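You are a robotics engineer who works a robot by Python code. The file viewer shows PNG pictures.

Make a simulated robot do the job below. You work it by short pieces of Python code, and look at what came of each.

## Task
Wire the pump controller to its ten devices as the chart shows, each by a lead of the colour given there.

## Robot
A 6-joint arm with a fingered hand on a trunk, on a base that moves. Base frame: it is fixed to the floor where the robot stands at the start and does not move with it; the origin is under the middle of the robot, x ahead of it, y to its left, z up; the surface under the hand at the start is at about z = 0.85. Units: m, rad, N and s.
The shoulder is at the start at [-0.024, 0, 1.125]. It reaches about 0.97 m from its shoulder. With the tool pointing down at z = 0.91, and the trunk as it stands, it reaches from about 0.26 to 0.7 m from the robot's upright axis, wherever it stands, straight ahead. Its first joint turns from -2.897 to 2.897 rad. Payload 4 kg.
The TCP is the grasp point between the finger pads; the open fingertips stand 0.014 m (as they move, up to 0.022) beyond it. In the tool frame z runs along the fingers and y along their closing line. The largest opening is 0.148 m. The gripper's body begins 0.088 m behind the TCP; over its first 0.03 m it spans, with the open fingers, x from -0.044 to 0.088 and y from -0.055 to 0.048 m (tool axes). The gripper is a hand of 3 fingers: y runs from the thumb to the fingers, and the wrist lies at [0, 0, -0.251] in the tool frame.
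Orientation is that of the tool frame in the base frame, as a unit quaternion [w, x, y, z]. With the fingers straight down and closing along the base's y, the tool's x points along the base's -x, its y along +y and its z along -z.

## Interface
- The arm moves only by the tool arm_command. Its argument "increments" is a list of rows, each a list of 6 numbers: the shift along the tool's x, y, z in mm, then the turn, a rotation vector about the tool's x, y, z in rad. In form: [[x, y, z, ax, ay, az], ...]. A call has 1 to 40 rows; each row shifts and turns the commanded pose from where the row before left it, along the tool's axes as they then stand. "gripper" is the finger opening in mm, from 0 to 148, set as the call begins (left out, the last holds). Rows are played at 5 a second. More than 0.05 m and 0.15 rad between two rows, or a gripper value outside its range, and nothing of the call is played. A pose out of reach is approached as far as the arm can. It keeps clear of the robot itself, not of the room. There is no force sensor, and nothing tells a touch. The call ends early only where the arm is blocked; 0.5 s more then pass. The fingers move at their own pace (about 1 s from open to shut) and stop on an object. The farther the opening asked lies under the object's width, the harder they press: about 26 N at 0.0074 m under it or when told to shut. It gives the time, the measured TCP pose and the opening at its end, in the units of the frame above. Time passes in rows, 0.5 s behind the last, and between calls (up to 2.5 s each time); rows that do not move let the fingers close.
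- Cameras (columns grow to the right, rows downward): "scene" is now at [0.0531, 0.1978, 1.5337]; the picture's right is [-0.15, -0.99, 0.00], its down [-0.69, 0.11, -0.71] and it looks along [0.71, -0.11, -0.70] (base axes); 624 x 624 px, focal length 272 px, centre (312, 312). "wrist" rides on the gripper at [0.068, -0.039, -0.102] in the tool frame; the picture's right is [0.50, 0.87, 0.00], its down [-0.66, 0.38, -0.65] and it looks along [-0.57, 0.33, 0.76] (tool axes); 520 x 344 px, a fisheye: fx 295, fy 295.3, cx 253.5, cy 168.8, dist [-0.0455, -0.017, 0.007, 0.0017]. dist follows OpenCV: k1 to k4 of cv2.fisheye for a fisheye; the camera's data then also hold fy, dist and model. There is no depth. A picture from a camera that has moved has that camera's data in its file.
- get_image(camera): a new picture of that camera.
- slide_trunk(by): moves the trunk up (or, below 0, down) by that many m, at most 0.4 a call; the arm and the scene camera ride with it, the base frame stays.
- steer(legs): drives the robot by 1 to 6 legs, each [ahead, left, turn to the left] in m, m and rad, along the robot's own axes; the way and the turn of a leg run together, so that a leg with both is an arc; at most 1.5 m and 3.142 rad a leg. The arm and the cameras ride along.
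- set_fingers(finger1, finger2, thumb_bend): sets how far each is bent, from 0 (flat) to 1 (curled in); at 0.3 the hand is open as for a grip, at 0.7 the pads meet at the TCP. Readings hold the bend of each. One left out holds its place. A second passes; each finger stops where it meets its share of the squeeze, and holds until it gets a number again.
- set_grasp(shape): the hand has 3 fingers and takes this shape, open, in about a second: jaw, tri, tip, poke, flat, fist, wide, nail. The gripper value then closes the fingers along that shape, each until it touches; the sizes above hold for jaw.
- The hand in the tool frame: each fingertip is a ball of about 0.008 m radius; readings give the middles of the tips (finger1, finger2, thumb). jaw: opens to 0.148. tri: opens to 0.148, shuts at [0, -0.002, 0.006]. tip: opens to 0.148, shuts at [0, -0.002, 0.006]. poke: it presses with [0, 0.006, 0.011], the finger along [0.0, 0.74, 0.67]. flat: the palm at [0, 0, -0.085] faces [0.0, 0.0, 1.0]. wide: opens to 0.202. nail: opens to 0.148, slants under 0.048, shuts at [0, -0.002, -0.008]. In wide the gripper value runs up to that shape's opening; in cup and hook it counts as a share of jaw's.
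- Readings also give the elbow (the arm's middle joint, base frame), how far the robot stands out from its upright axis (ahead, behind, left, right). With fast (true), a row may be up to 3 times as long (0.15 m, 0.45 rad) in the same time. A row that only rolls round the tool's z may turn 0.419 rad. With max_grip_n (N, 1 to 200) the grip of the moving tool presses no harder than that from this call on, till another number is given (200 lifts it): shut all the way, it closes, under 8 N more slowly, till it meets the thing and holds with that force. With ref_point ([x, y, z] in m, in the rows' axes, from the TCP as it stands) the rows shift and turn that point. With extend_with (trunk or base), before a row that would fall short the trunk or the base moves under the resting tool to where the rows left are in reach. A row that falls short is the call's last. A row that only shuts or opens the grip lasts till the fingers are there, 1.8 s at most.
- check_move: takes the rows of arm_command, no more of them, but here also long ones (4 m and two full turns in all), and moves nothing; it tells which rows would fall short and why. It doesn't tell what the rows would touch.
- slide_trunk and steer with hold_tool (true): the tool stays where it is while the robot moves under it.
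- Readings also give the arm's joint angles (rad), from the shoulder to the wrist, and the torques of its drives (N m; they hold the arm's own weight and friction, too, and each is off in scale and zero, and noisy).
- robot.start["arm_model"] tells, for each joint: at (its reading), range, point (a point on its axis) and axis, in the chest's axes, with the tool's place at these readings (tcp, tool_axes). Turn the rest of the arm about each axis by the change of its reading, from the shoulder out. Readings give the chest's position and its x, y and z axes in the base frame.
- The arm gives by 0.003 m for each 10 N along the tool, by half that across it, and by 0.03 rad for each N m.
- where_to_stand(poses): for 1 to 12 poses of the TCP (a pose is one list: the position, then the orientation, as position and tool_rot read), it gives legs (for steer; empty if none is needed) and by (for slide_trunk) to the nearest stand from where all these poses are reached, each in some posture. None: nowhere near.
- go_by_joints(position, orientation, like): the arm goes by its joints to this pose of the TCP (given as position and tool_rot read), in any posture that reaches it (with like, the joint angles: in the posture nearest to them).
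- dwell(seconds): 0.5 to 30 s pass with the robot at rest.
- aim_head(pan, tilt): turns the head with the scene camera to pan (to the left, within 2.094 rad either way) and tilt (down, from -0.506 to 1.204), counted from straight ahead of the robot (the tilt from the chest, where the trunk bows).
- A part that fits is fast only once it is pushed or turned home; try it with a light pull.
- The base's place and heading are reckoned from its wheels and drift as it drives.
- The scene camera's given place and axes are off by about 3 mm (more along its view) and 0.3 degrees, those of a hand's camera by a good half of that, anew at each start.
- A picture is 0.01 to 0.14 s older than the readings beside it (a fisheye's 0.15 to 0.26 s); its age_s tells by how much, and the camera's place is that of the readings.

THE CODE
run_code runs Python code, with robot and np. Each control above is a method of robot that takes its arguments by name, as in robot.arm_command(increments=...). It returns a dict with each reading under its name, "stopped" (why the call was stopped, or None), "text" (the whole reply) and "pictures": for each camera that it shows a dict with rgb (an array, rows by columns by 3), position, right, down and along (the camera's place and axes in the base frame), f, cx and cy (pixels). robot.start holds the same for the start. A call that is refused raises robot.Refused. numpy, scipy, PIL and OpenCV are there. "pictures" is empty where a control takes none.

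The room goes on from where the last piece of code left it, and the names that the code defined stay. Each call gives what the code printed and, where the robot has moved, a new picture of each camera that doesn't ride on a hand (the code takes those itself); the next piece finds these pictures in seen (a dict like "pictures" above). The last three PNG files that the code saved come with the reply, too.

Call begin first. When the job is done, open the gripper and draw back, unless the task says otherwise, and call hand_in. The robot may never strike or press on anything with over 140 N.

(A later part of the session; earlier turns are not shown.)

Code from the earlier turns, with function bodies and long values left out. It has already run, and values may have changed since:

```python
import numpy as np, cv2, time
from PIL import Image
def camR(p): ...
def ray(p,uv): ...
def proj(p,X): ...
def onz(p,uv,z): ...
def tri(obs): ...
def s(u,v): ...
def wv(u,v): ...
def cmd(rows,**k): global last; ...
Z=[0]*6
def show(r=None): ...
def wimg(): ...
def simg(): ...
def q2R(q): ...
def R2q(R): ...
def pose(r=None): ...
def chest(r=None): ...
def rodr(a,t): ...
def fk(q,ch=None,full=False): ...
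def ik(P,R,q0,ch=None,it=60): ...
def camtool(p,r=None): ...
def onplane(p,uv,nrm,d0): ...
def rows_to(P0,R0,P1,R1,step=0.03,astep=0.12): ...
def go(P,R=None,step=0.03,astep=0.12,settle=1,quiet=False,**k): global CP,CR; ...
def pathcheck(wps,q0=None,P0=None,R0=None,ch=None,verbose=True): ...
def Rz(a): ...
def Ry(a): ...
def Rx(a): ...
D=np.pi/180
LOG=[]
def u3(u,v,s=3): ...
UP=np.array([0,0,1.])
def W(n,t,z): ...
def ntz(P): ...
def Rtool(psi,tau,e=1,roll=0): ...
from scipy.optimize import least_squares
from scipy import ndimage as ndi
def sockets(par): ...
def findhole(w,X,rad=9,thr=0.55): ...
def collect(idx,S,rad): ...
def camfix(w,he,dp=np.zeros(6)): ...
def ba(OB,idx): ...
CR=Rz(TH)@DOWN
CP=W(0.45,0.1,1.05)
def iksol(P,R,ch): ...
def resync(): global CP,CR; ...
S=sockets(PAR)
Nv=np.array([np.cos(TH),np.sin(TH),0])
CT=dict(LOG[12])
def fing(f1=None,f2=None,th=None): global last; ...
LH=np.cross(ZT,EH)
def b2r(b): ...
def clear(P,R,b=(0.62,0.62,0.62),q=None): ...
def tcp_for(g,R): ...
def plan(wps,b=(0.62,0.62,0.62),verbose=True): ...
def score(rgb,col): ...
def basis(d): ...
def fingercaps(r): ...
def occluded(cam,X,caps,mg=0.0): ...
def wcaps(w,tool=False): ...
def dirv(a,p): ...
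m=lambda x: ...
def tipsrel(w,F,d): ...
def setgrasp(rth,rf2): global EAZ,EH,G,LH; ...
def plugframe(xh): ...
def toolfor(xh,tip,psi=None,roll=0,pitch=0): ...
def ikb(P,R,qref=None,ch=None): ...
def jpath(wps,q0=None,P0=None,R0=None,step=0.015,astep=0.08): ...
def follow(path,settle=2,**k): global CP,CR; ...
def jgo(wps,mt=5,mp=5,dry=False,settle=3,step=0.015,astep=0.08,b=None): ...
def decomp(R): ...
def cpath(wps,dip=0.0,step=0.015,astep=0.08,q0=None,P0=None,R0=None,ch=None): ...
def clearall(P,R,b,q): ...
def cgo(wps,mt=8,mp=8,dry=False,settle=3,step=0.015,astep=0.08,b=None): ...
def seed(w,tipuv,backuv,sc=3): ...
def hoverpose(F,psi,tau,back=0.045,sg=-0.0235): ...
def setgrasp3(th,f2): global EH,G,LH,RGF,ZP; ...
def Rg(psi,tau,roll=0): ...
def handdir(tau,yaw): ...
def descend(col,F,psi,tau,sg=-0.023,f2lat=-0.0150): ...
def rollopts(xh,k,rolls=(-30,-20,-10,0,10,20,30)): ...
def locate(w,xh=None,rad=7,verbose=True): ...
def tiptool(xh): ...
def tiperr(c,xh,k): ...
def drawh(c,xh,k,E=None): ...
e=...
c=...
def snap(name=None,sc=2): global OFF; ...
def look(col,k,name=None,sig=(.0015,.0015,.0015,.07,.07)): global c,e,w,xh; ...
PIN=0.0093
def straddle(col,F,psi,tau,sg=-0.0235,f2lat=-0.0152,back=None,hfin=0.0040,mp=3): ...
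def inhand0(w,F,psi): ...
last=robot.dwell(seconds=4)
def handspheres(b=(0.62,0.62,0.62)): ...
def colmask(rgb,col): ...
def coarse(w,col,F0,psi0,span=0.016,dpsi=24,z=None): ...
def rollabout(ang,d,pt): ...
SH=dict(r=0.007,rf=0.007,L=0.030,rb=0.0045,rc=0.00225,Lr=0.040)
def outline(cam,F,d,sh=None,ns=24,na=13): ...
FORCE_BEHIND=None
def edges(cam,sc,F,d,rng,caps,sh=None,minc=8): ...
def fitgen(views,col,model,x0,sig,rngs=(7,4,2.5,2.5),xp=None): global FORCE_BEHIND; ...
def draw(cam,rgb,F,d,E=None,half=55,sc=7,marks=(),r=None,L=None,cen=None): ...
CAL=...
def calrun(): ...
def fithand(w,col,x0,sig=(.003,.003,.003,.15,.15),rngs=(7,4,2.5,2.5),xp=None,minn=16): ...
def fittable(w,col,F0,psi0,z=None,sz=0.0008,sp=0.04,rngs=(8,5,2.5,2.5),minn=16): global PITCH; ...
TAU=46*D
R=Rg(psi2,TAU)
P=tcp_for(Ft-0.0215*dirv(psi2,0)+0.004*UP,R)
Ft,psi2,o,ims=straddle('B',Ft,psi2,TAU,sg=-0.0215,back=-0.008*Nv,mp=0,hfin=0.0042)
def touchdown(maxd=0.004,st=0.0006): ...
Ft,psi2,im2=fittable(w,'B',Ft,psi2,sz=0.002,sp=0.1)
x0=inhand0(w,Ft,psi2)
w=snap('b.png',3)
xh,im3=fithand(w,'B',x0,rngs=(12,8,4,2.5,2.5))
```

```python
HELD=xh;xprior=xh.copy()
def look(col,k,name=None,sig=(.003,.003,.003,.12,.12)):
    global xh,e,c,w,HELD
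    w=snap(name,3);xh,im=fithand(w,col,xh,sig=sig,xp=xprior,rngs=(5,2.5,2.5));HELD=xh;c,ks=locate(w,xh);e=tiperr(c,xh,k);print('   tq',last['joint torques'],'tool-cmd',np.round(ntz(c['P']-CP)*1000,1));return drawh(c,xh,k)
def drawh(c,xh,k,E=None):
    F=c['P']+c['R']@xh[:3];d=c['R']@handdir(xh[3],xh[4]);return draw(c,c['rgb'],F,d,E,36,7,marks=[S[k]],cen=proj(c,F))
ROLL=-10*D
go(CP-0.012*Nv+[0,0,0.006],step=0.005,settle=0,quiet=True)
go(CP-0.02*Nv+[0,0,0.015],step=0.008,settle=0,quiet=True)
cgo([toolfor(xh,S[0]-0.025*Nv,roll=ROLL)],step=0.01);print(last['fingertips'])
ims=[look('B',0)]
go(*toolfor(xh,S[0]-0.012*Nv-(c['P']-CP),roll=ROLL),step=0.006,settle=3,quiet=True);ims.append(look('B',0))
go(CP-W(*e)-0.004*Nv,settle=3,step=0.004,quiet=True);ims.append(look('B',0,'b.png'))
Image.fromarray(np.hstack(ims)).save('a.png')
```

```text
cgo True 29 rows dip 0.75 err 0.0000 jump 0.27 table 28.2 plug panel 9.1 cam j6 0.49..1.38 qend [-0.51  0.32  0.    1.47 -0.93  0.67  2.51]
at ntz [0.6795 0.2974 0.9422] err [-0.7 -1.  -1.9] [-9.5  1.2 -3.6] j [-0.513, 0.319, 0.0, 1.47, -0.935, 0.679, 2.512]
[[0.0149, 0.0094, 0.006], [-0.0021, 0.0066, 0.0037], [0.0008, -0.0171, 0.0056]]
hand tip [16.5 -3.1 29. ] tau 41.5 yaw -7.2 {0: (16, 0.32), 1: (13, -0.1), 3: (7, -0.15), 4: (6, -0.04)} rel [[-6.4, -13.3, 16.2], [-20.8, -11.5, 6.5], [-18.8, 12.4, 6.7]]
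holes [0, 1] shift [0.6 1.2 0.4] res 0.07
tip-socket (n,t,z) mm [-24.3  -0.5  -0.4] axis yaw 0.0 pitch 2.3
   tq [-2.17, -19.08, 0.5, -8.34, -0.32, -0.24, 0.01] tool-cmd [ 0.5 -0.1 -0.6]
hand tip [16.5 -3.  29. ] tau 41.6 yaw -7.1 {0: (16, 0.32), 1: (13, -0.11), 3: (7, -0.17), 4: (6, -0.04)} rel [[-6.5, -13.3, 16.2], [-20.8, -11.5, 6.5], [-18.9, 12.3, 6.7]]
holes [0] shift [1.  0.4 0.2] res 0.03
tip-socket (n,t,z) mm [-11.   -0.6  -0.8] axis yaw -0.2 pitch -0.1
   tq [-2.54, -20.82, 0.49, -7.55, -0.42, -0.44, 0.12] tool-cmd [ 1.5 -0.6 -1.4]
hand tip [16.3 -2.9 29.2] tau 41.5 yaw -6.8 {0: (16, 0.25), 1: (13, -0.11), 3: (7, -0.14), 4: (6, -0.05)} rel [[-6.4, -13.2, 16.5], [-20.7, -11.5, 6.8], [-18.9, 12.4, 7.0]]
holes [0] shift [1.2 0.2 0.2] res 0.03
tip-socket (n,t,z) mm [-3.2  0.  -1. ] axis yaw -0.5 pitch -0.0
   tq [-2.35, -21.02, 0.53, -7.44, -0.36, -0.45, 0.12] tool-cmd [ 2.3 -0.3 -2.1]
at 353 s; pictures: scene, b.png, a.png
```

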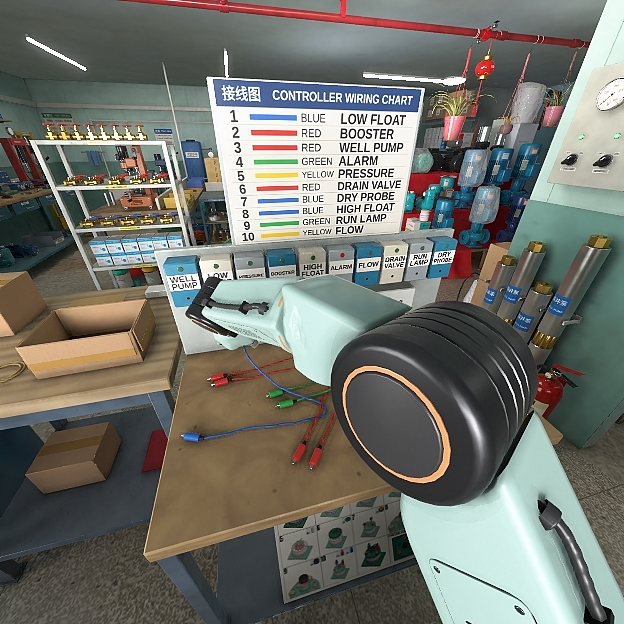

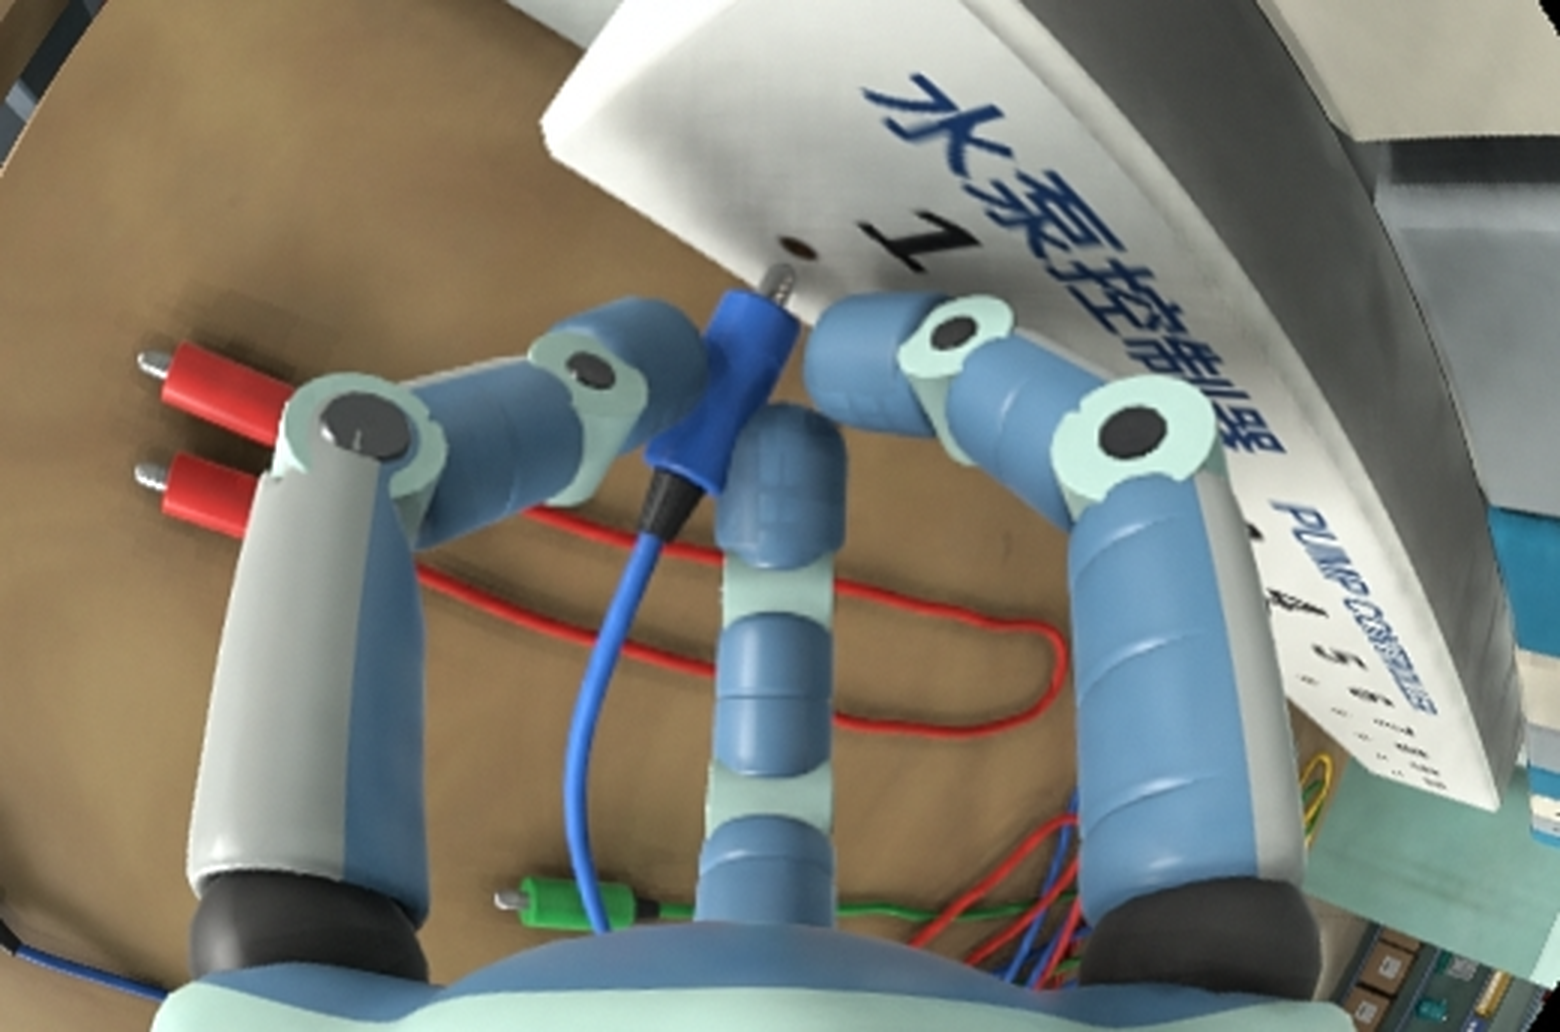

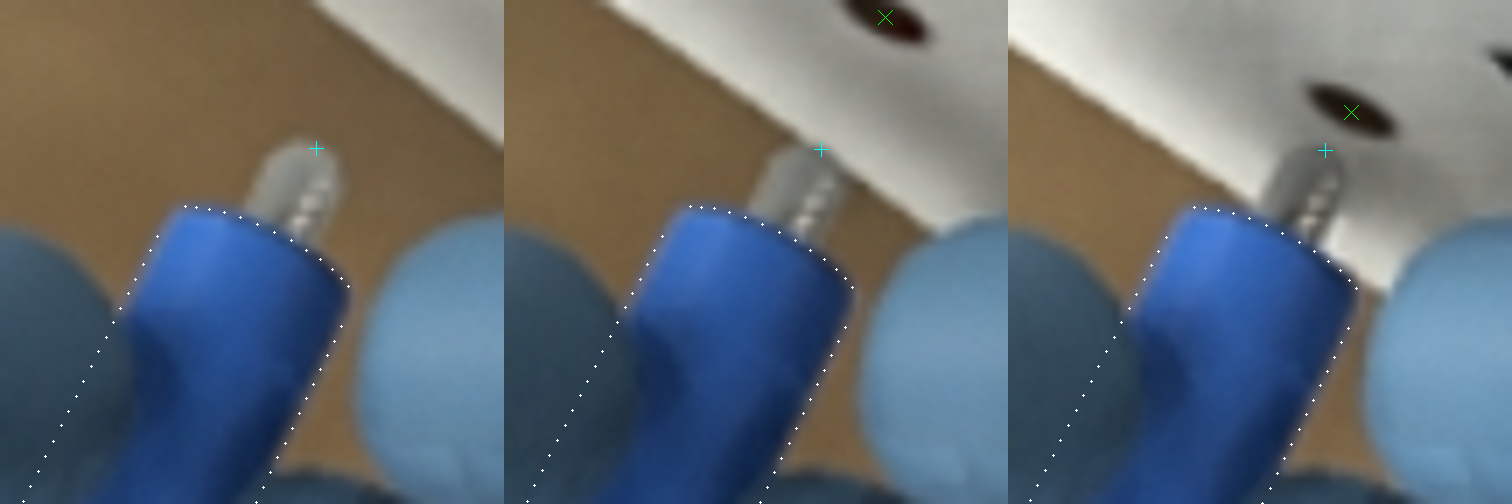

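```python
SH.update(pin=0.0095,rp=0.0025)
def pinpts(cam,F,d,sh=None,n=9):
    sh=sh or SH;C=F+(sh['pin']-sh['rp'])*d;v=C-cam['position'];v/=np.linalg.norm(v);a=d-(d@v)*v;a/=np.linalg.norm(a);b=np.cross(v,a)
    an=np.linspace(-0.9,0.9,n)[:,None];O=np.cos(an)*a+np.sin(an)*b;return C+sh['rp']*O,O
def pinedges(cam,rgb,F,d,rng,caps):
    X,O=pinpts(cam,F,d);uv=proj(cam,X);n2=proj(cam,X+O*1e-4)-uv;n2/=np.linalg.norm(n2,axis=1)[:,None]
    f=rgb.astype(np.float32);ts=np.arange(-rng-1,rng+3.01,0.25);pts=uv[:,None]+ts[None,:,None]*n2[:,None]
    pr=np.stack([ndi.map_coordinates(f[...,k],[pts[...,1],pts[...,0]],order=3,mode='nearest',prefilter=False) for k in range(3)],-1)
    ch=(pr[...,0]-pr[...,2])/(pr.sum(-1)+10)*300  # brown-ness
    bg=ch[:,-6:].mean(1);g=np.gradient(ch,0.25,axis=1);g[:,-8:]=0;j=(g*np.exp(-0.5*(ts/(rng*0.9))**2)).argmax(1);off=np.zeros(len(j))
    for i in range(len(j)):
        a,b=max(0,j[i]-7),min(len(ts),j[i]+8);ww=np.clip(g[i,a:b]-0.5*g[i,j[i]],0,None);off[i]=(ww*ts[a:b]).sum()/max(ww.sum(),1e-6)
    ok=(np.abs(off)<rng)&(g[np.arange(len(j)),j]>6)&(bg>35)&(bg<100)&~occluded(cam,X,caps)
    return uv+off[:,None]*n2,n2,ok
def fitfull(cam,rgb,caps,col,model,x0,sig,xp=None,rngs=(4,2.5,2.5),sr=0.0001,r0=0.00695,usepin=True,extra=None):
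    global FORCE_BEHIND
    sc=ndi.gaussian_filter(score(rgb,col),0.5);x=np.r_[x0,r0];xp=np.r_[x0 if xp is None else xp,r0];sig=np.r_[sig,sr]
    F,d=model(x)[:2];FORCE_BEHIND=bool((cam['position']-F)@d<-0.036)
    for rng in rngs:
        F,d=model(x)[:2];e,n2,ok,K=edges(cam,sc,F,d,rng,caps,dict(SH,r=x[-1]));pe,pn,pok=pinedges(cam,rgb,F,d,min(rng,3),caps)
        pok&=usepin and rng<4.5
        def raw(x):
            F,d=model(x)[:2];return np.r_[((proj(cam,outline(cam,F,d,dict(SH,r=x[-1]))[0])-e)*n2).sum(1)[ok],((proj(cam,pinpts(cam,F,d)[0])-pe)*pn).sum(1)[pok]]
        KK=np.r_[K[ok],np.full(pok.sum(),5)];sg=np.where(KK==5,0.6,0.45)
        def res(x):
            rr=raw(x);fs=0.4 if rng<3 else 1.2
            return np.r_[np.sign(rr)*np.sqrt(np.log1p((rr/fs)**2)+1e-12)*fs/sg,(x-xp)/sig,[] if extra is None else extra(x)]
        so=least_squares(res,x,x_scale=sig.clip(max=0.01));x=so.x
    rr=raw(x);FORCE_BEHIND=None
    return x,dict(E=[(np.vstack([e,pe]),None,np.r_[ok,pok])],n=len(rr),inl=int((np.abs(rr)<0.6).sum()),sd=np.sqrt(np.diag(np.linalg.inv(so.jac.T@so.jac))),byk={int(k):(int((KK==k).sum()),round(float(np.median(rr[KK==k])),2)) for k in set(KK)})
CAL2=[c_ for c_ in CAL if c_[0]>=77]
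mt=lambda x:(x[:3],dirv(x[3],x[4]))
for i,F0,p_ in CAL2:
    w_=LOG[i];x,info=fitgen([(w_,w_['rgb'],wcaps(w_))],'B',mt,[*F0,p_,0],[.01,.01,.001,.3,.002],(6,4,2.5,2.5))
    F,d=mt(x);pe,pn,pok=pinedges(w_,w_['rgb'],F,d,3,wcaps(w_));print(i,np.round(((proj(w_,pinpts(w_,F,d)[0])-pe)*pn).sum(1),2),pok.sum())
mh=lambda x:(x[:3],handdir(x[3],x[4]))
ims=[]
for i in list(range(len(LOG)-5,len(LOG)))+[92,93,94]:
    w_=LOG[i];x0_=xprior if i>100 else np.array([.0068,-.0008,.0263,47.6*D,9*D])
    x,info=fitfull(CT,w_['rgb'],wcaps(w_,True),'B',mh,x0_,(.004,.004,.004,.2,.2));print(i,np.round(tiptool(x)*1000,1),'tau %.1f r %.2f'%(x[3]/D,x[5]*1000),info['byk'],np.round(info['sd'][[2,3]]*[1000,57],1))
    if i in(len(LOG)-3,93): ims.append(draw(CT,w_['rgb'],*mh(x),info['E'][0],55,7))
Image.fromarray(np.hstack(ims)).save('a.png')
```

```text
77 [ 0.19  0.24  0.27  0.28  0.19  0.08 -0.   -0.1  -0.21] 9
78 [ 0.14  0.24  0.26  0.2   0.14  0.1   0.03 -0.08 -0.14] 9
79 [-0.05  0.06 -0.01  0.07  0.28  0.3   0.19  0.07 -0.17] 9
80 [ 0.07  0.23  0.27  0.23  0.2   0.1  -0.04 -0.1  -0.11] 9
82 [ 0.21  0.22  0.04 -0.02  0.    0.01 -0.13 -0.33 -0.47] 9
86 [ 0.32  0.47  0.51  0.42  0.31  0.24  0.22  0.13 -0.05] 9
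87 [ 0.07  0.25  0.34  0.35  0.34  0.28  0.19  0.05 -0.01] 9
88 [ 0.42  0.54  0.51  0.35  0.18  0.09  0.05 -0.12 -0.27] 9
89 [ 0.07  0.08  0.03 -0.01 -0.03 -0.1  -0.24 -0.17 -0.2 ] 9
91 [-0.12 -0.12 -0.25 -0.44 -0.54 -0.54 -0.61 -0.59 -0.53] 9
116 [16.4 -3.6 28.6] tau 43.8 r 6.96 {0: (14, -0.0), 1: (13, 0.01), 3: (8, 0.03), 4: (5, -0.06), 5: (9, -0.02)} [0.3 0.8]
117 [16.3 -3.3 28.9] tau 43.8 r 6.92 {0: (17, 0.0), 1: (13, 0.0), 3: (8, -0.01), 4: (5, -0.02), 5: (9, 0.01)} [0.3 0.9]
118 [16.7 -3.1 28.8] tau 40.9 r 6.87 {0: (16, 0.03), 1: (13, -0.06), 3: (7, -0.05), 4: (6, -0.05), 5: (9, -0.08)} [0.3 0.8]
119 [16.5 -3.2 28.9] tau 41.7 r 6.87 {0: (16, 0.04), 1: (13, -0.08), 3: (7, -0.12), 4: (5, -0.09)} [0.3 1.6]
120 [16.4 -3.  29.1] tau 41.6 r 6.88 {0: (16, 0.02), 1: (13, -0.01), 3: (7, -0.11), 4: (6, -0.09)} [0.3 1.6]
92 [12.6  2.4 32.7] tau 47.8 r 6.99 {0: (20, -0.03), 1: (12, 0.03), 3: (9, 0.11), 4: (5, 0.01), 5: (9, -0.11)} [0.5 0.8]
93 [14.6  2.2 30.9] tau 40.8 r 6.92 {0: (20, -0.01), 1: (11, -0.09), 3: (9, -0.03), 4: (6, -0.09), 5: (9, 0.02)} [0.3 0.8]
94 [14.9  2.1 30.6] tau 40.3 r 6.92 {0: (20, -0.02), 1: (11, -0.05), 3: (9, -0.0), 4: (6, -0.05)} [0.3 1.6]
at 353 s; pictures: a.png
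```

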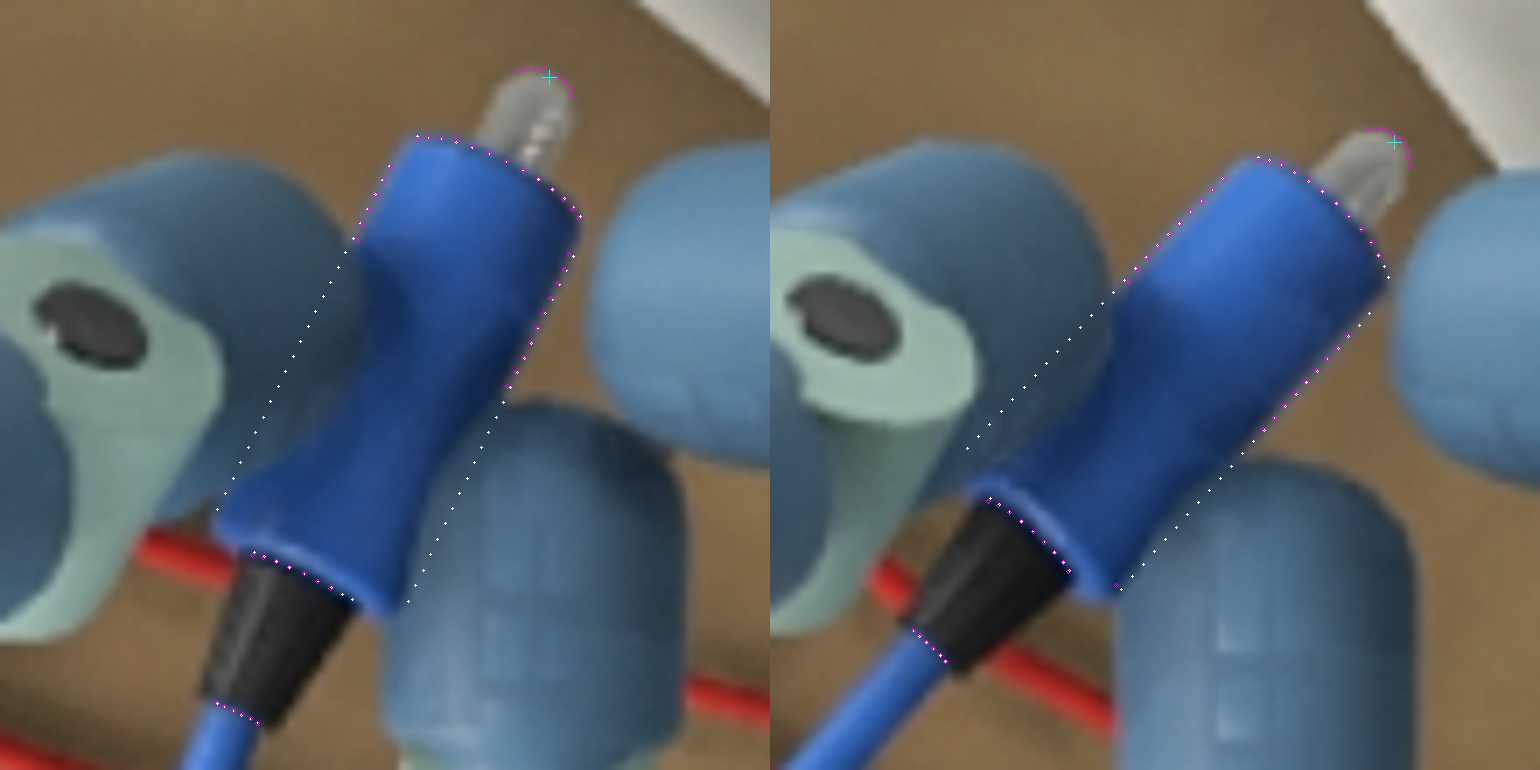

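```python
def fithand(w,col,x0,sig=(.003,.003,.003,.15,.15),rngs=(7,4,2.5,2.5),xp=None,minn=16,usepin=True,quiet=False):
    x,info=fitfull(CT,w['rgb'],wcaps(w,True),col,mh,x0,sig,xp,rngs,r0=0.00692,usepin=usepin);r_=x[5];x=x[:5]
    F,d=mh(x);lat=LH-(LH@d)*d;lat=-lat/np.linalg.norm(lat);u=np.cross(d,lat)
    global REL;REL=np.array([[v@d,v@lat,v@u] for v in np.array(w['r']['fingertips'])-F])
    if not quiet: print('hand tip',np.round((F+PIN*d)*1000,1),'tau %.1f yaw %.1f r %.2f'%(x[3]/D,x[4]/D,r_*1000),'n',[v[0] for v in info['byk'].values()],'maxres',max([abs(v[1]) for v in info['byk'].values()]+[0]),'rel',np.round(REL*1000,1).tolist())
    im=draw(CT,w['rgb'],F,d,info['E'][0],52,6)
    if info['inl']<minn:
        Image.fromarray(im).save('a.png');Image.fromarray(w['rgb']).resize((1560,1032),Image.LANCZOS).save('b.png');raise RuntimeError('plug not seen in hand')
    return x,im
go(CP+W(0.001,0,0.0006),settle=1,quiet=True)
xprior=xh.copy();ims=[look('B',0)];x_before=xh.copy()
for i in range(7):
    go(CP+0.0012*Nv,settle=1,quiet=True);ims.append(look('B',0,'b.png'))
    sh_=np.linalg.norm(proj(CT,xh[:3])-proj(CT,x_before[:3]))*0.45;print('   shift %.2f mm'%sh_)
    if sh_>0.8: print('plug shifted');break
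ims=[cv2.resize(i,(380,380)) for i in ims];ims+=[ims[0]*0]*(8-len(ims))
Image.fromarray(np.vstack([np.hstack(ims[:4]),np.hstack(ims[4:])])).save('a.png')
```

```text
hand tip [16.4 -3.1 29.1] tau 41.5 yaw -7.6 r 6.87 n [16, 13, 7, 5] maxres 0.08 rel [[-6.6, -13.2, 16.3], [-20.9, -11.3, 6.6], [-18.8, 12.6, 6.9]]
holes [0] shift [ 0.5  0.7 -0. ] res 0.02
tip-socket (n,t,z) mm [-3.4  0.4  0.6] axis yaw 0.3 pitch -0.2
   tq [-2.41, -20.83, 0.22, -8.09, -0.25, -0.37, 0.04] tool-cmd [ 1.1 -0.2 -1.2]
hand tip [16.2 -3.  29.2] tau 42.1 yaw -7.5 r 6.87 n [16, 13, 7, 5] maxres 0.12 rel [[-6.6, -13.1, 16.4], [-20.9, -11.3, 6.6], [-18.8, 12.5, 6.8]]
holes [0] shift [1.1 1.  0.1] res 0.03
tip-socket (n,t,z) mm [-0.6  0.1  0.5] axis yaw 0.2 pitch -0.7
   tq [-2.03, -20.4, 0.17, -8.04, -0.33, -0.44, 0.11] tool-cmd [ 2.7 -0.5 -1.1]
   shift 0.09 mm
hand tip [16.2 -3.  29.3] tau 42.3 yaw -7.4 r 6.87 n [16, 13, 7, 6] maxres 0.12 rel [[-6.7, -13.1, 16.4], [-20.8, -11.3, 6.6], [-18.8, 12.5, 6.8]]
no holes
tip-socket (n,t,z) mm [-1.1 -1.7  0.2] axis yaw -0.0 pitch -0.9
   tq [-2.63, -20.16, 0.18, -8.09, -0.28, -0.41, 0.01] tool-cmd [ 1.  -2.2 -1.3]
   shift 0.11 mm
hand tip [16.4 -3.6 29. ] tau 41.3 yaw -8.5 r 6.89 n [16, 13, 7, 6] maxres 0.16 rel [[-6.6, -13.5, 16.3], [-20.9, -11.4, 6.7], [-18.4, 12.5, 6.9]]
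no holes
tip-socket (n,t,z) mm [-0.  -0.5  0. ] axis yaw 1.4 pitch -0.1
   tq [-1.08, -20.46, 0.25, -8.5, -0.4, -0.34, 0.04] tool-cmd [ 0.9 -1.7 -1.7]
   shift 0.39 mm
hand tip [16.1 -3.2 29.2] tau 41.1 yaw -8.0 r 6.89 n [16, 13, 7, 6] maxres 0.12 rel [[-6.3, -13.2, 16.7], [-20.7, -11.2, 7.1], [-18.4, 12.6, 7.4]]
no holes
tip-socket (n,t,z) mm [ 0.7 -0.1 -0.4] axis yaw 0.9 pitch 0.1
   tq [-2.34, -20.87, 0.59, -8.4, -0.52, -0.59, 0.06] tool-cmd [ 0.6 -0.8 -1.8]
   shift 0.30 mm
hand tip [15.7 -3.5 29.1] tau 42.3 yaw -8.4 r 6.87 n [16, 13, 7, 6] maxres 0.09 rel [[-6.5, -13.4, 16.6], [-20.6, -11.3, 6.7], [-18.2, 12.5, 6.9]]
no holes
tip-socket (n,t,z) mm [ 1.3 -0.1  0.3] axis yaw 1.1 pitch -1.2
   tq [-1.3, -20.78, 0.41, -8.81, -0.56, -0.65, 0.03] tool-cmd [ 0.3 -1.1 -0.9]
   shift 0.64 mm
hand tip [15.4 -3.2 29.2] tau 42.9 yaw -7.7 r 6.87 n [14, 13, 7, 6] maxres 0.08 rel [[-6.3, -13.2, 16.8], [-20.4, -11.3, 6.7], [-18.2, 12.6, 6.9]]
no holes
tip-socket (n,t,z) mm [ 2.  -0.1  0. ] axis yaw 0.3 pitch -1.7
   tq [-1.67, -20.69, 0.41, -9.16, -0.64, -0.87, 0.07] tool-cmd [-0.  -0.7 -1. ]
   shift 0.78 mm
hand tip [15.3 -3.2 29.2] tau 43.3 yaw -7.5 r 6.86 n [14, 13, 8, 6] maxres 0.09 rel [[-6.3, -13.2, 16.7], [-20.3, -11.4, 6.5], [-18.2, 12.5, 6.7]]
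no holes
tip-socket (n,t,z) mm [2.3 0.  0.1] axis yaw 0.0 pitch -2.0
   tq [-0.73, -20.4, 0.28, -8.99, -0.7, -1.01, 0.03] tool-cmd [-0.8 -0.5 -0.8]
   shift 0.83 mm
plug shifted
at 361 s; pictures: scene, b.png, a.png
```

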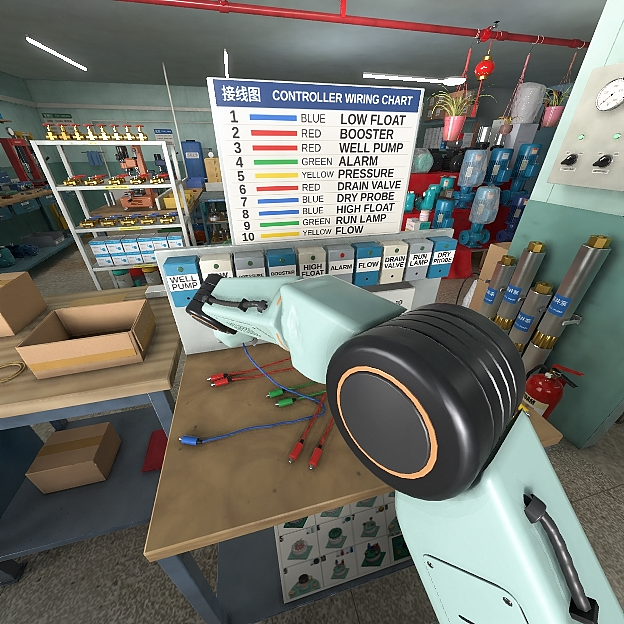

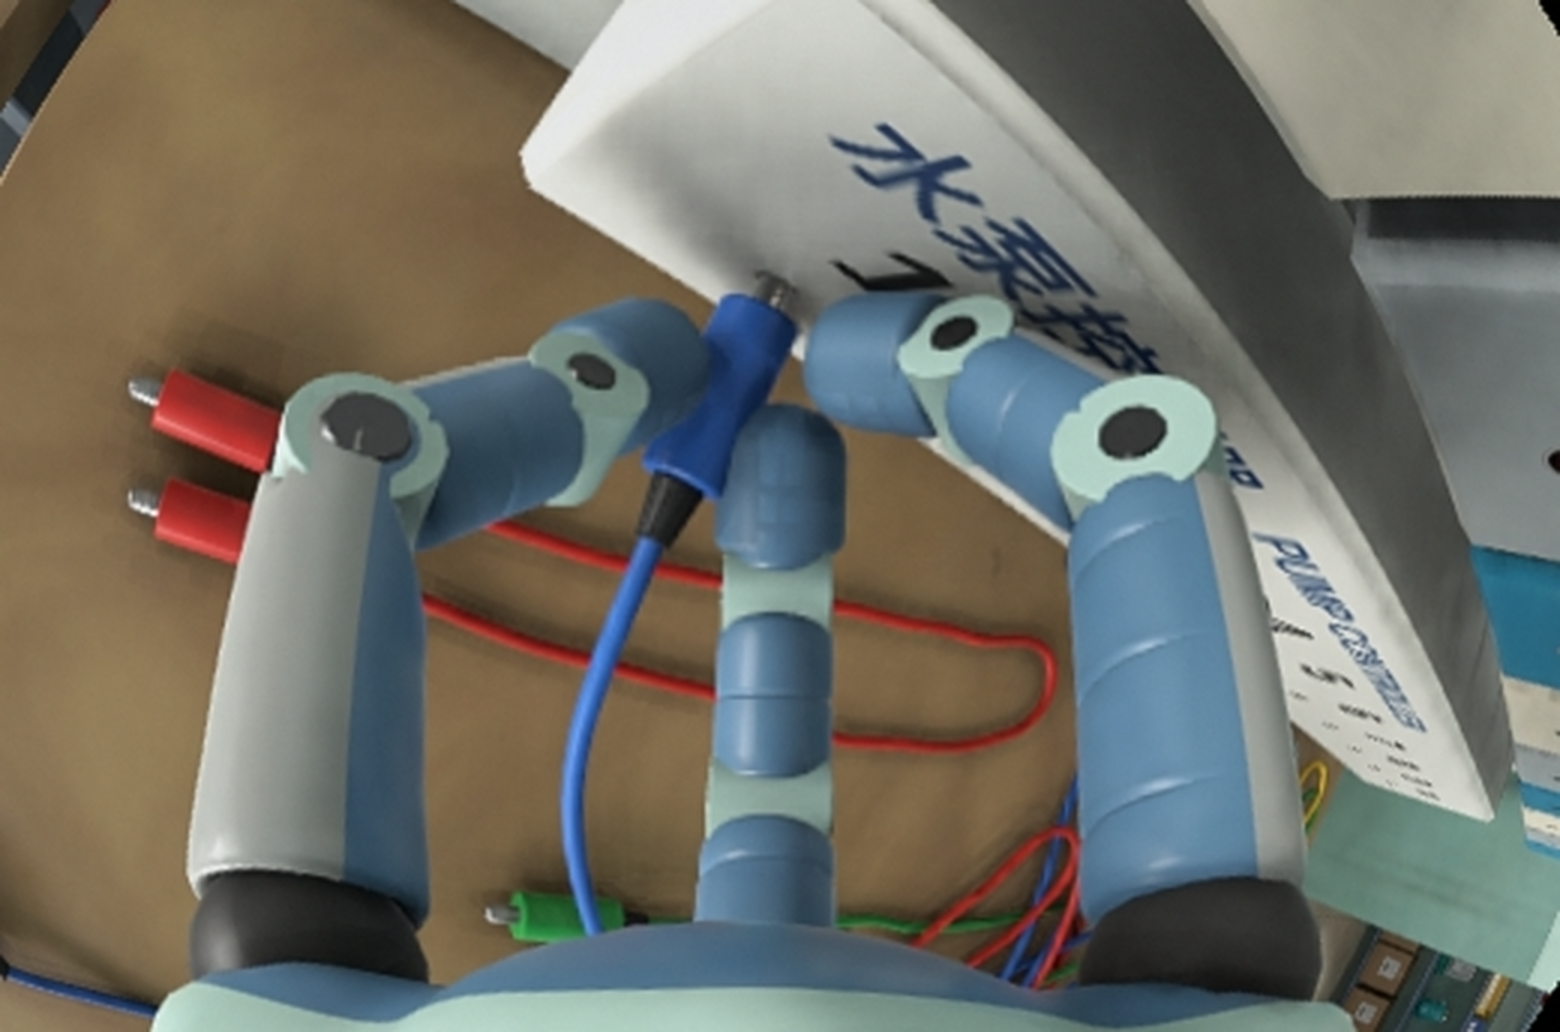

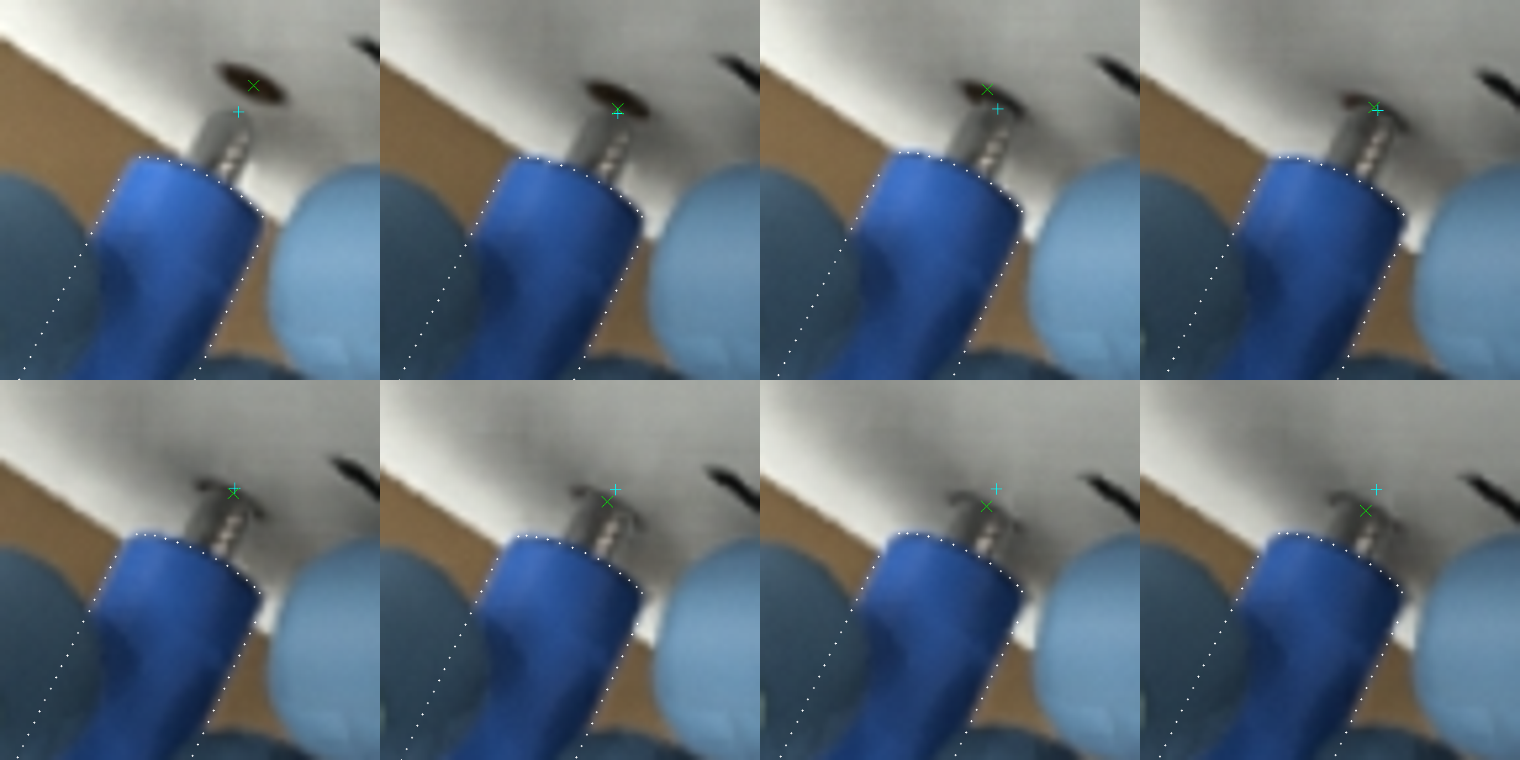

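```python
print(clear(c['P'],c['R'],last['bend']))
ims=[]
for i in range(6):
    go(CP+0.0012*Nv,settle=1,quiet=True);ims.append(look('B',0,'b.png'));print('   f1',last['fingertips'][0],clear(c['P'],c['R'],last['bend'])[2:])
    sh_=np.linalg.norm(proj(CT,xh[:3])-proj(CT,x_before[:3]))*0.45;print('   shift %.2f mm'%sh_)
    if sh_>1.8 or REL[1:,2].mean()>0.0078: print('plug shifted');break
ims=[cv2.resize(i,(380,380)) for i in ims];ims+=[ims[0]*0]*(6-len(ims))
Image.fromarray(np.vstack([np.hstack(ims[:3]),np.hstack(ims[3:])])).save('a.png')
```

```text
(np.float64(81.0), 'dip', np.float64(1.4), 'dip')
hand tip [15.4 -3.  28.9] tau 42.1 yaw -7.3 r 6.87 n [15, 13, 7, 6] maxres 0.13 rel [[-5.8, -13.1, 16.7], [-20.0, -11.3, 6.9], [-18.0, 12.6, 7.1]]
no holes
tip-socket (n,t,z) mm [3.1 0.5 1.1] axis yaw 0.1 pitch -0.8
   tq [-1.47, -20.41, 0.38, -9.17, -0.88, -1.05, 0.1] tool-cmd [-1.2  0.1 -0.2]
   f1 [0.0149, 0.0094, 0.006] (np.float64(0.4), 'dip')
   shift 0.91 mm
hand tip [15.3 -3.  28.9] tau 42.4 yaw -7.3 r 6.87 n [15, 13, 7, 6] maxres 0.07 rel [[-5.7, -11.6, 16.9], [-20.0, -11.3, 6.8], [-18.0, 12.6, 7.0]]
no holes
tip-socket (n,t,z) mm [ 3.3 -0.5  0.1] axis yaw -0.0 pitch -1.1
   tq [-0.41, -20.75, 0.36, -8.95, -0.97, -1.26, 0.06] tool-cmd [-2.1 -0.8 -1. ]
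   f1 [0.0152, 0.0079, 0.006] (np.float64(0.2), 'dip')
   shift 0.96 mm
hand tip [14.  -2.9 28.7] tau 40.0 yaw -5.0 r 6.86 n [14, 13, 9, 2] maxres 0.34 rel [[-5.6, -12.4, 17.8], [-18.0, -10.8, 5.7], [-15.9, 13.1, 6.9]]
no holes
tip-socket (n,t,z) mm [ 3.4 -0.8  0. ] axis yaw -1.9 pitch 1.9
   tq [-0.66, -20.11, 0.37, -9.04, -1.06, -1.25, 0.06] tool-cmd [-2.  -0.9 -0.6]
   f1 [0.0133, 0.008, 0.0047] (np.float64(-0.1), 'dip')
   shift 2.27 mm
plug shifted
at 364 s; pictures: scene, b.png, a.png
```

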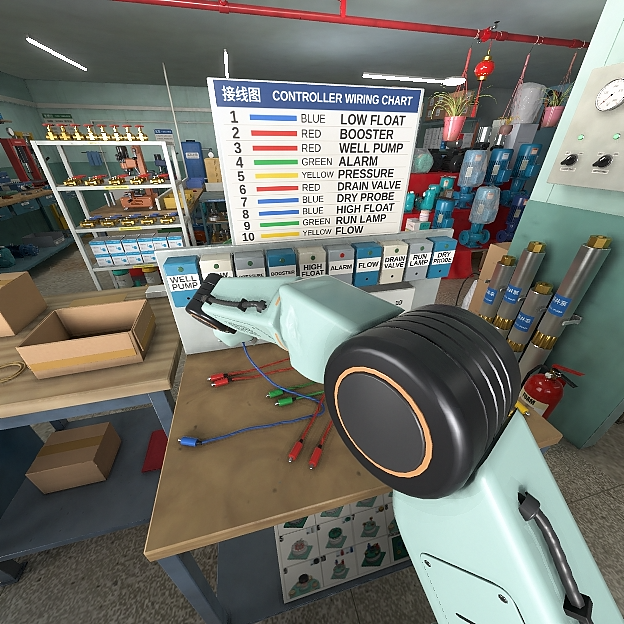

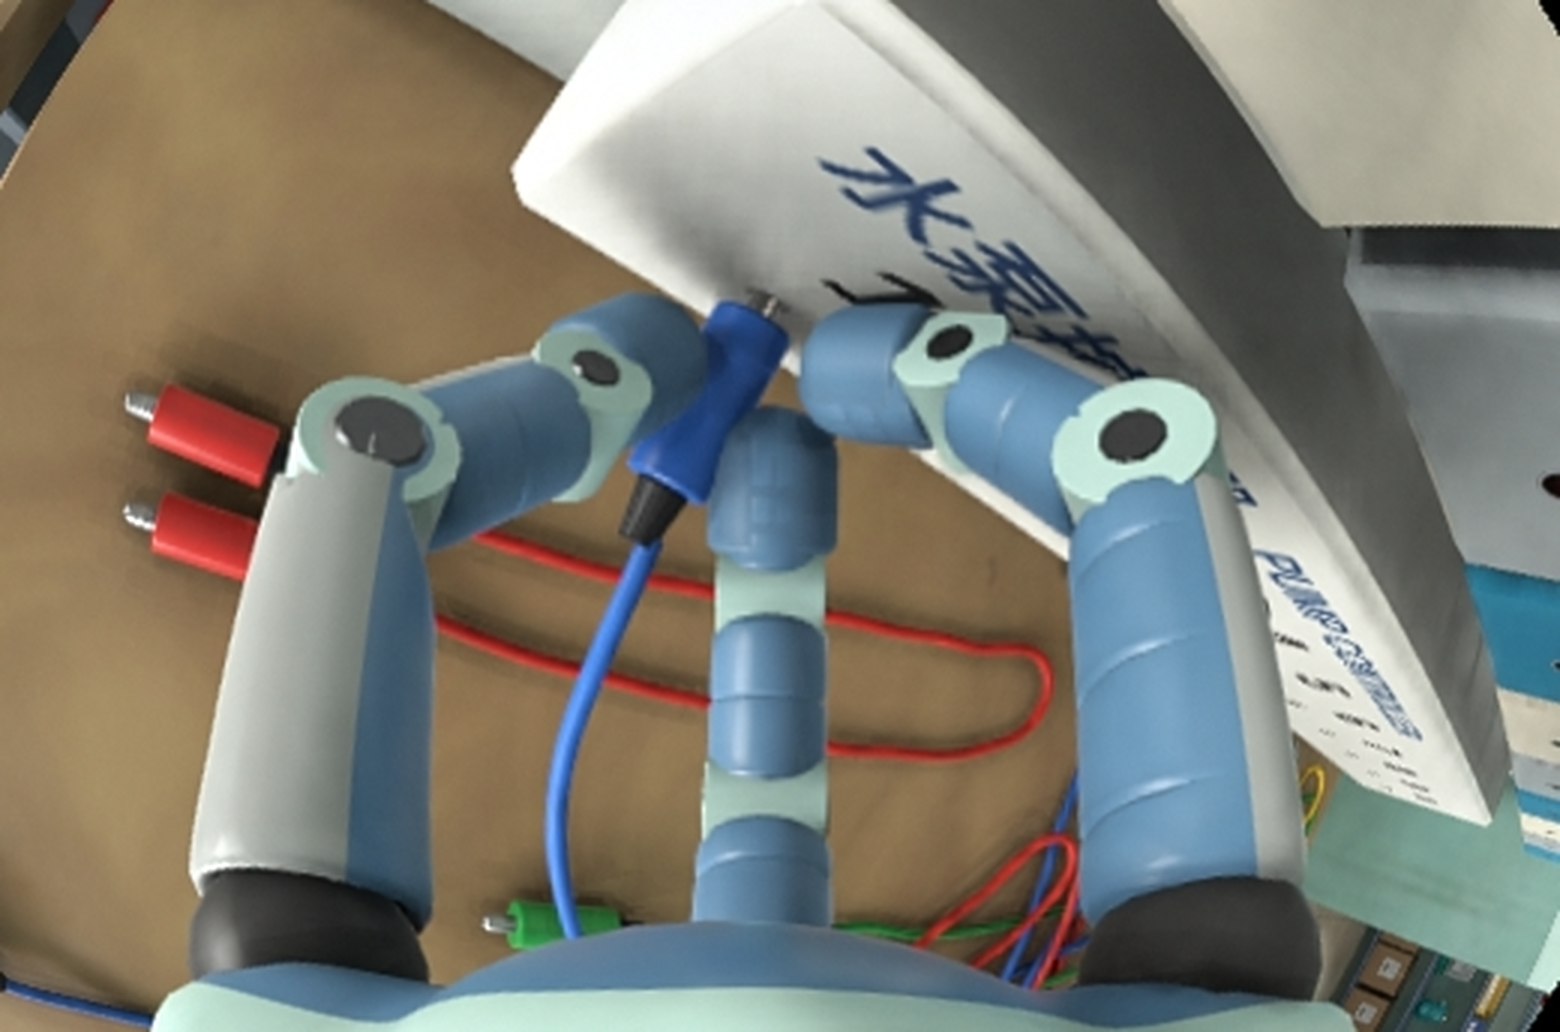

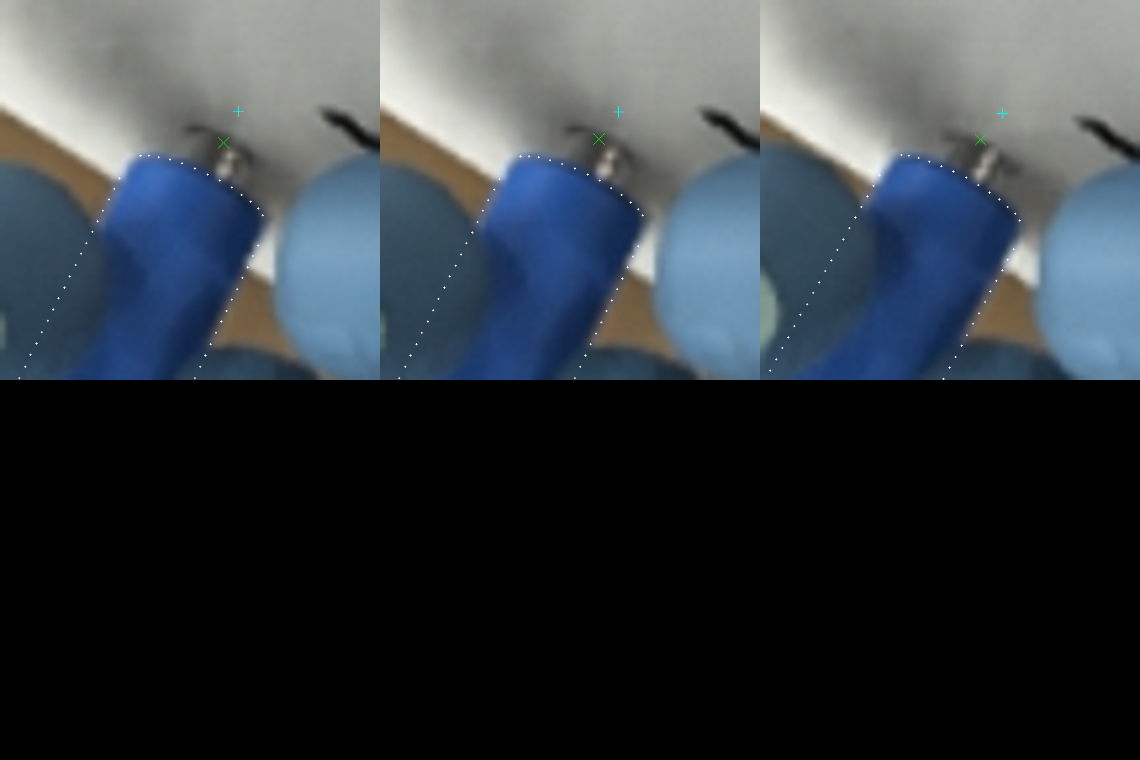

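```python
import inspect, types
names=[k for k,v in globals().items() if isinstance(v,types.FunctionType)]
print(names)
w=snap('b.png',3)
```

```text
['camR', 'ray', 'proj', 'onz', 'tri', 's', 'wv', 'cmd', 'show', 'wimg', 'simg', 'q2R', 'R2q', 'pose', 'chest', 'rodr', 'fk', 'ik', 'camtool', 'onplane', 'rows_to', 'go', 'pathcheck', 'Rz', 'Ry', 'Rx', 'snap', 'u3', 'W', 'ntz', 'Rtool', 'least_squares', 'sockets', 'findhole', 'collect', 'camfix', 'ba', 'iksol', 'resync', 'fing', 'Rg', 'b2r', 'handspheres', 'clear', 'tcp_for', 'plan', 'score', 'basis', 'outline', 'fingercaps', 'occluded', 'wcaps', 'edges', 'dirv', 'fitgen', 'draw', 'm', 'fittable', '_edges', 'tipsrel', 'handdir', 'fithand', 'setgrasp', 'plugframe', 'toolfor', 'ikb', 'jpath', 'follow', 'jgo', 'decomp', 'cpath', 'clearall', 'cgo', 'seed', 'hoverpose', 'descend', 'setgrasp3', 'rollopts', 'locate', 'tiptool', 'tiperr', 'drawh', 'look', 'straddle', 'inhand0', 'colmask', 'coarse', '_fittable', 'rollabout', 'calrun', 'touchdown', 'pinpts', 'pinedges', 'fitfull', 'mt', 'mh']
at 364 s; pictures: b.png
```

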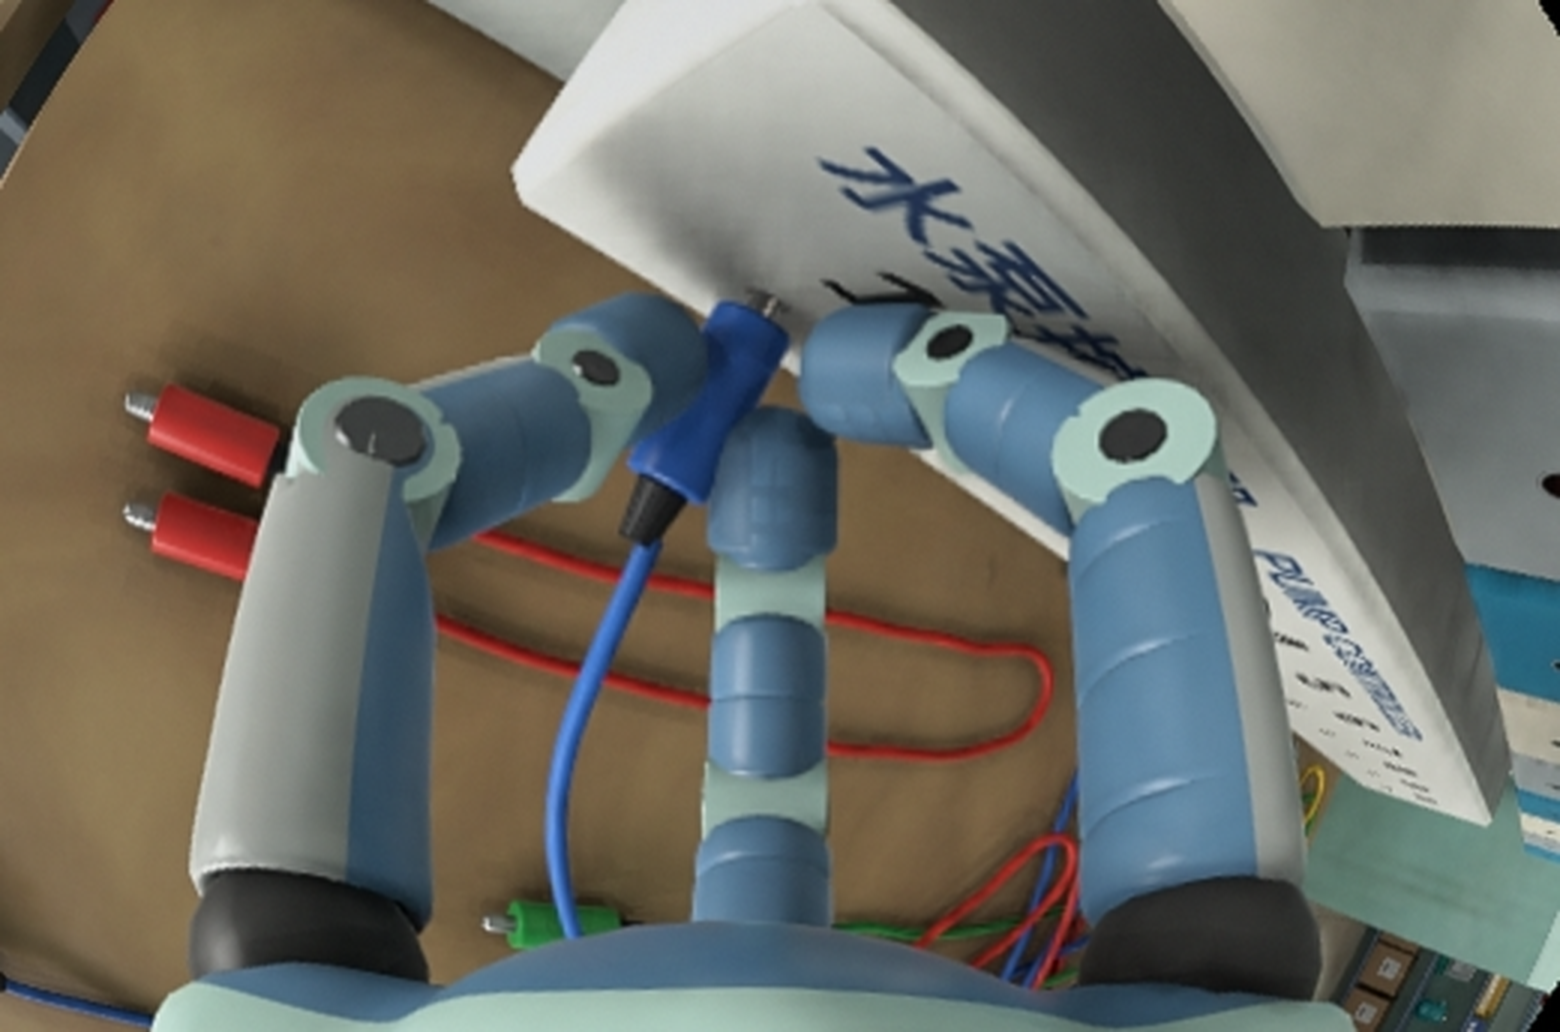

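```python
def pivot(ang,s=-0.017,shift=np.zeros(3)):
    d=handdir(xh[3],xh[4]);pt=CP+CR@(xh[:3]+s*d);ax=CR@LH
    sg=np.sign(np.cross(ax,CR[:,2])@Nv)
    P,R=rollabout(sg*ang,ax,pt);go(P+shift,R,astep=0.035,settle=1,quiet=True)
ims=[look('B',0)]
for i in range(2):
    xo=xh.copy();pivot(4*D,shift=-0.0004*Nv);ims.append(look('B',0));print(last['fingertips'],last['joint angles'])
Image.fromarray(np.hstack(ims)).save('a.png');w=snap('b.png',3)
```

```text
hand tip [14.2 -2.9 28.6] tau 39.3 yaw -5.1 r 6.85 n [14, 13, 9, 3] maxres 0.2 rel [[-5.5, -12.4, 17.9], [-18.0, -10.8, 5.9], [-15.9, 13.2, 7.1]]
no holes
tip-socket (n,t,z) mm [ 3.5 -0.7  0.2] axis yaw -1.7 pitch 2.5
   tq [-0.66, -20.11, 0.37, -9.04, -1.06, -1.25, 0.06] tool-cmd [-2.  -0.9 -0.6]
hand tip [13.2 -3.4 29. ] tau 42.0 yaw -9.5 r 6.82 n [12, 13, 7, 6] maxres 0.13 rel [[-4.1, -13.4, 18.7], [-18.9, -11.2, 7.2], [-16.6, 10.8, 8.0]]
no holes
tip-socket (n,t,z) mm [ 3.9 -0.7  0.8] axis yaw 2.8 pitch 3.0
   tq [-0.36, -21.73, 0.57, -10.13, -1.05, -0.95, 0.04] tool-cmd [-0.7 -1.4 -0.7]
[[0.0155, 0.01, 0.0061], [-0.003, 0.0073, 0.0046], [-0.0002, -0.0147, 0.0057]] [-0.487, 0.38, 0.0, 1.368, -0.913, 0.661, 2.459]
hand tip [11.5 -4.6 29.5] tau 43.1 yaw -5.6 r 6.83 n [9, 13, 9, 5] maxres 0.17 rel [[-5.0, -13.1, 18.8], [-17.1, -11.3, 7.6], [-15.9, 11.6, 9.4]]
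no holes
tip-socket (n,t,z) mm [ 4.1 -0.1  0.6] axis yaw -0.5 pitch 6.3
   tq [-2.84, -19.48, 0.15, -8.46, -0.45, -0.36, 0.09] tool-cmd [ 0.9 -1.8 -0.7]
[[0.0132, 0.0075, 0.0054], [-0.0031, 0.0044, 0.0053], [0.0007, -0.0183, 0.0059]] [-0.494, 0.363, 0.0, 1.436, -1.073, 0.611, 2.604]
at 366 s; pictures: scene, a.png, b.png
```

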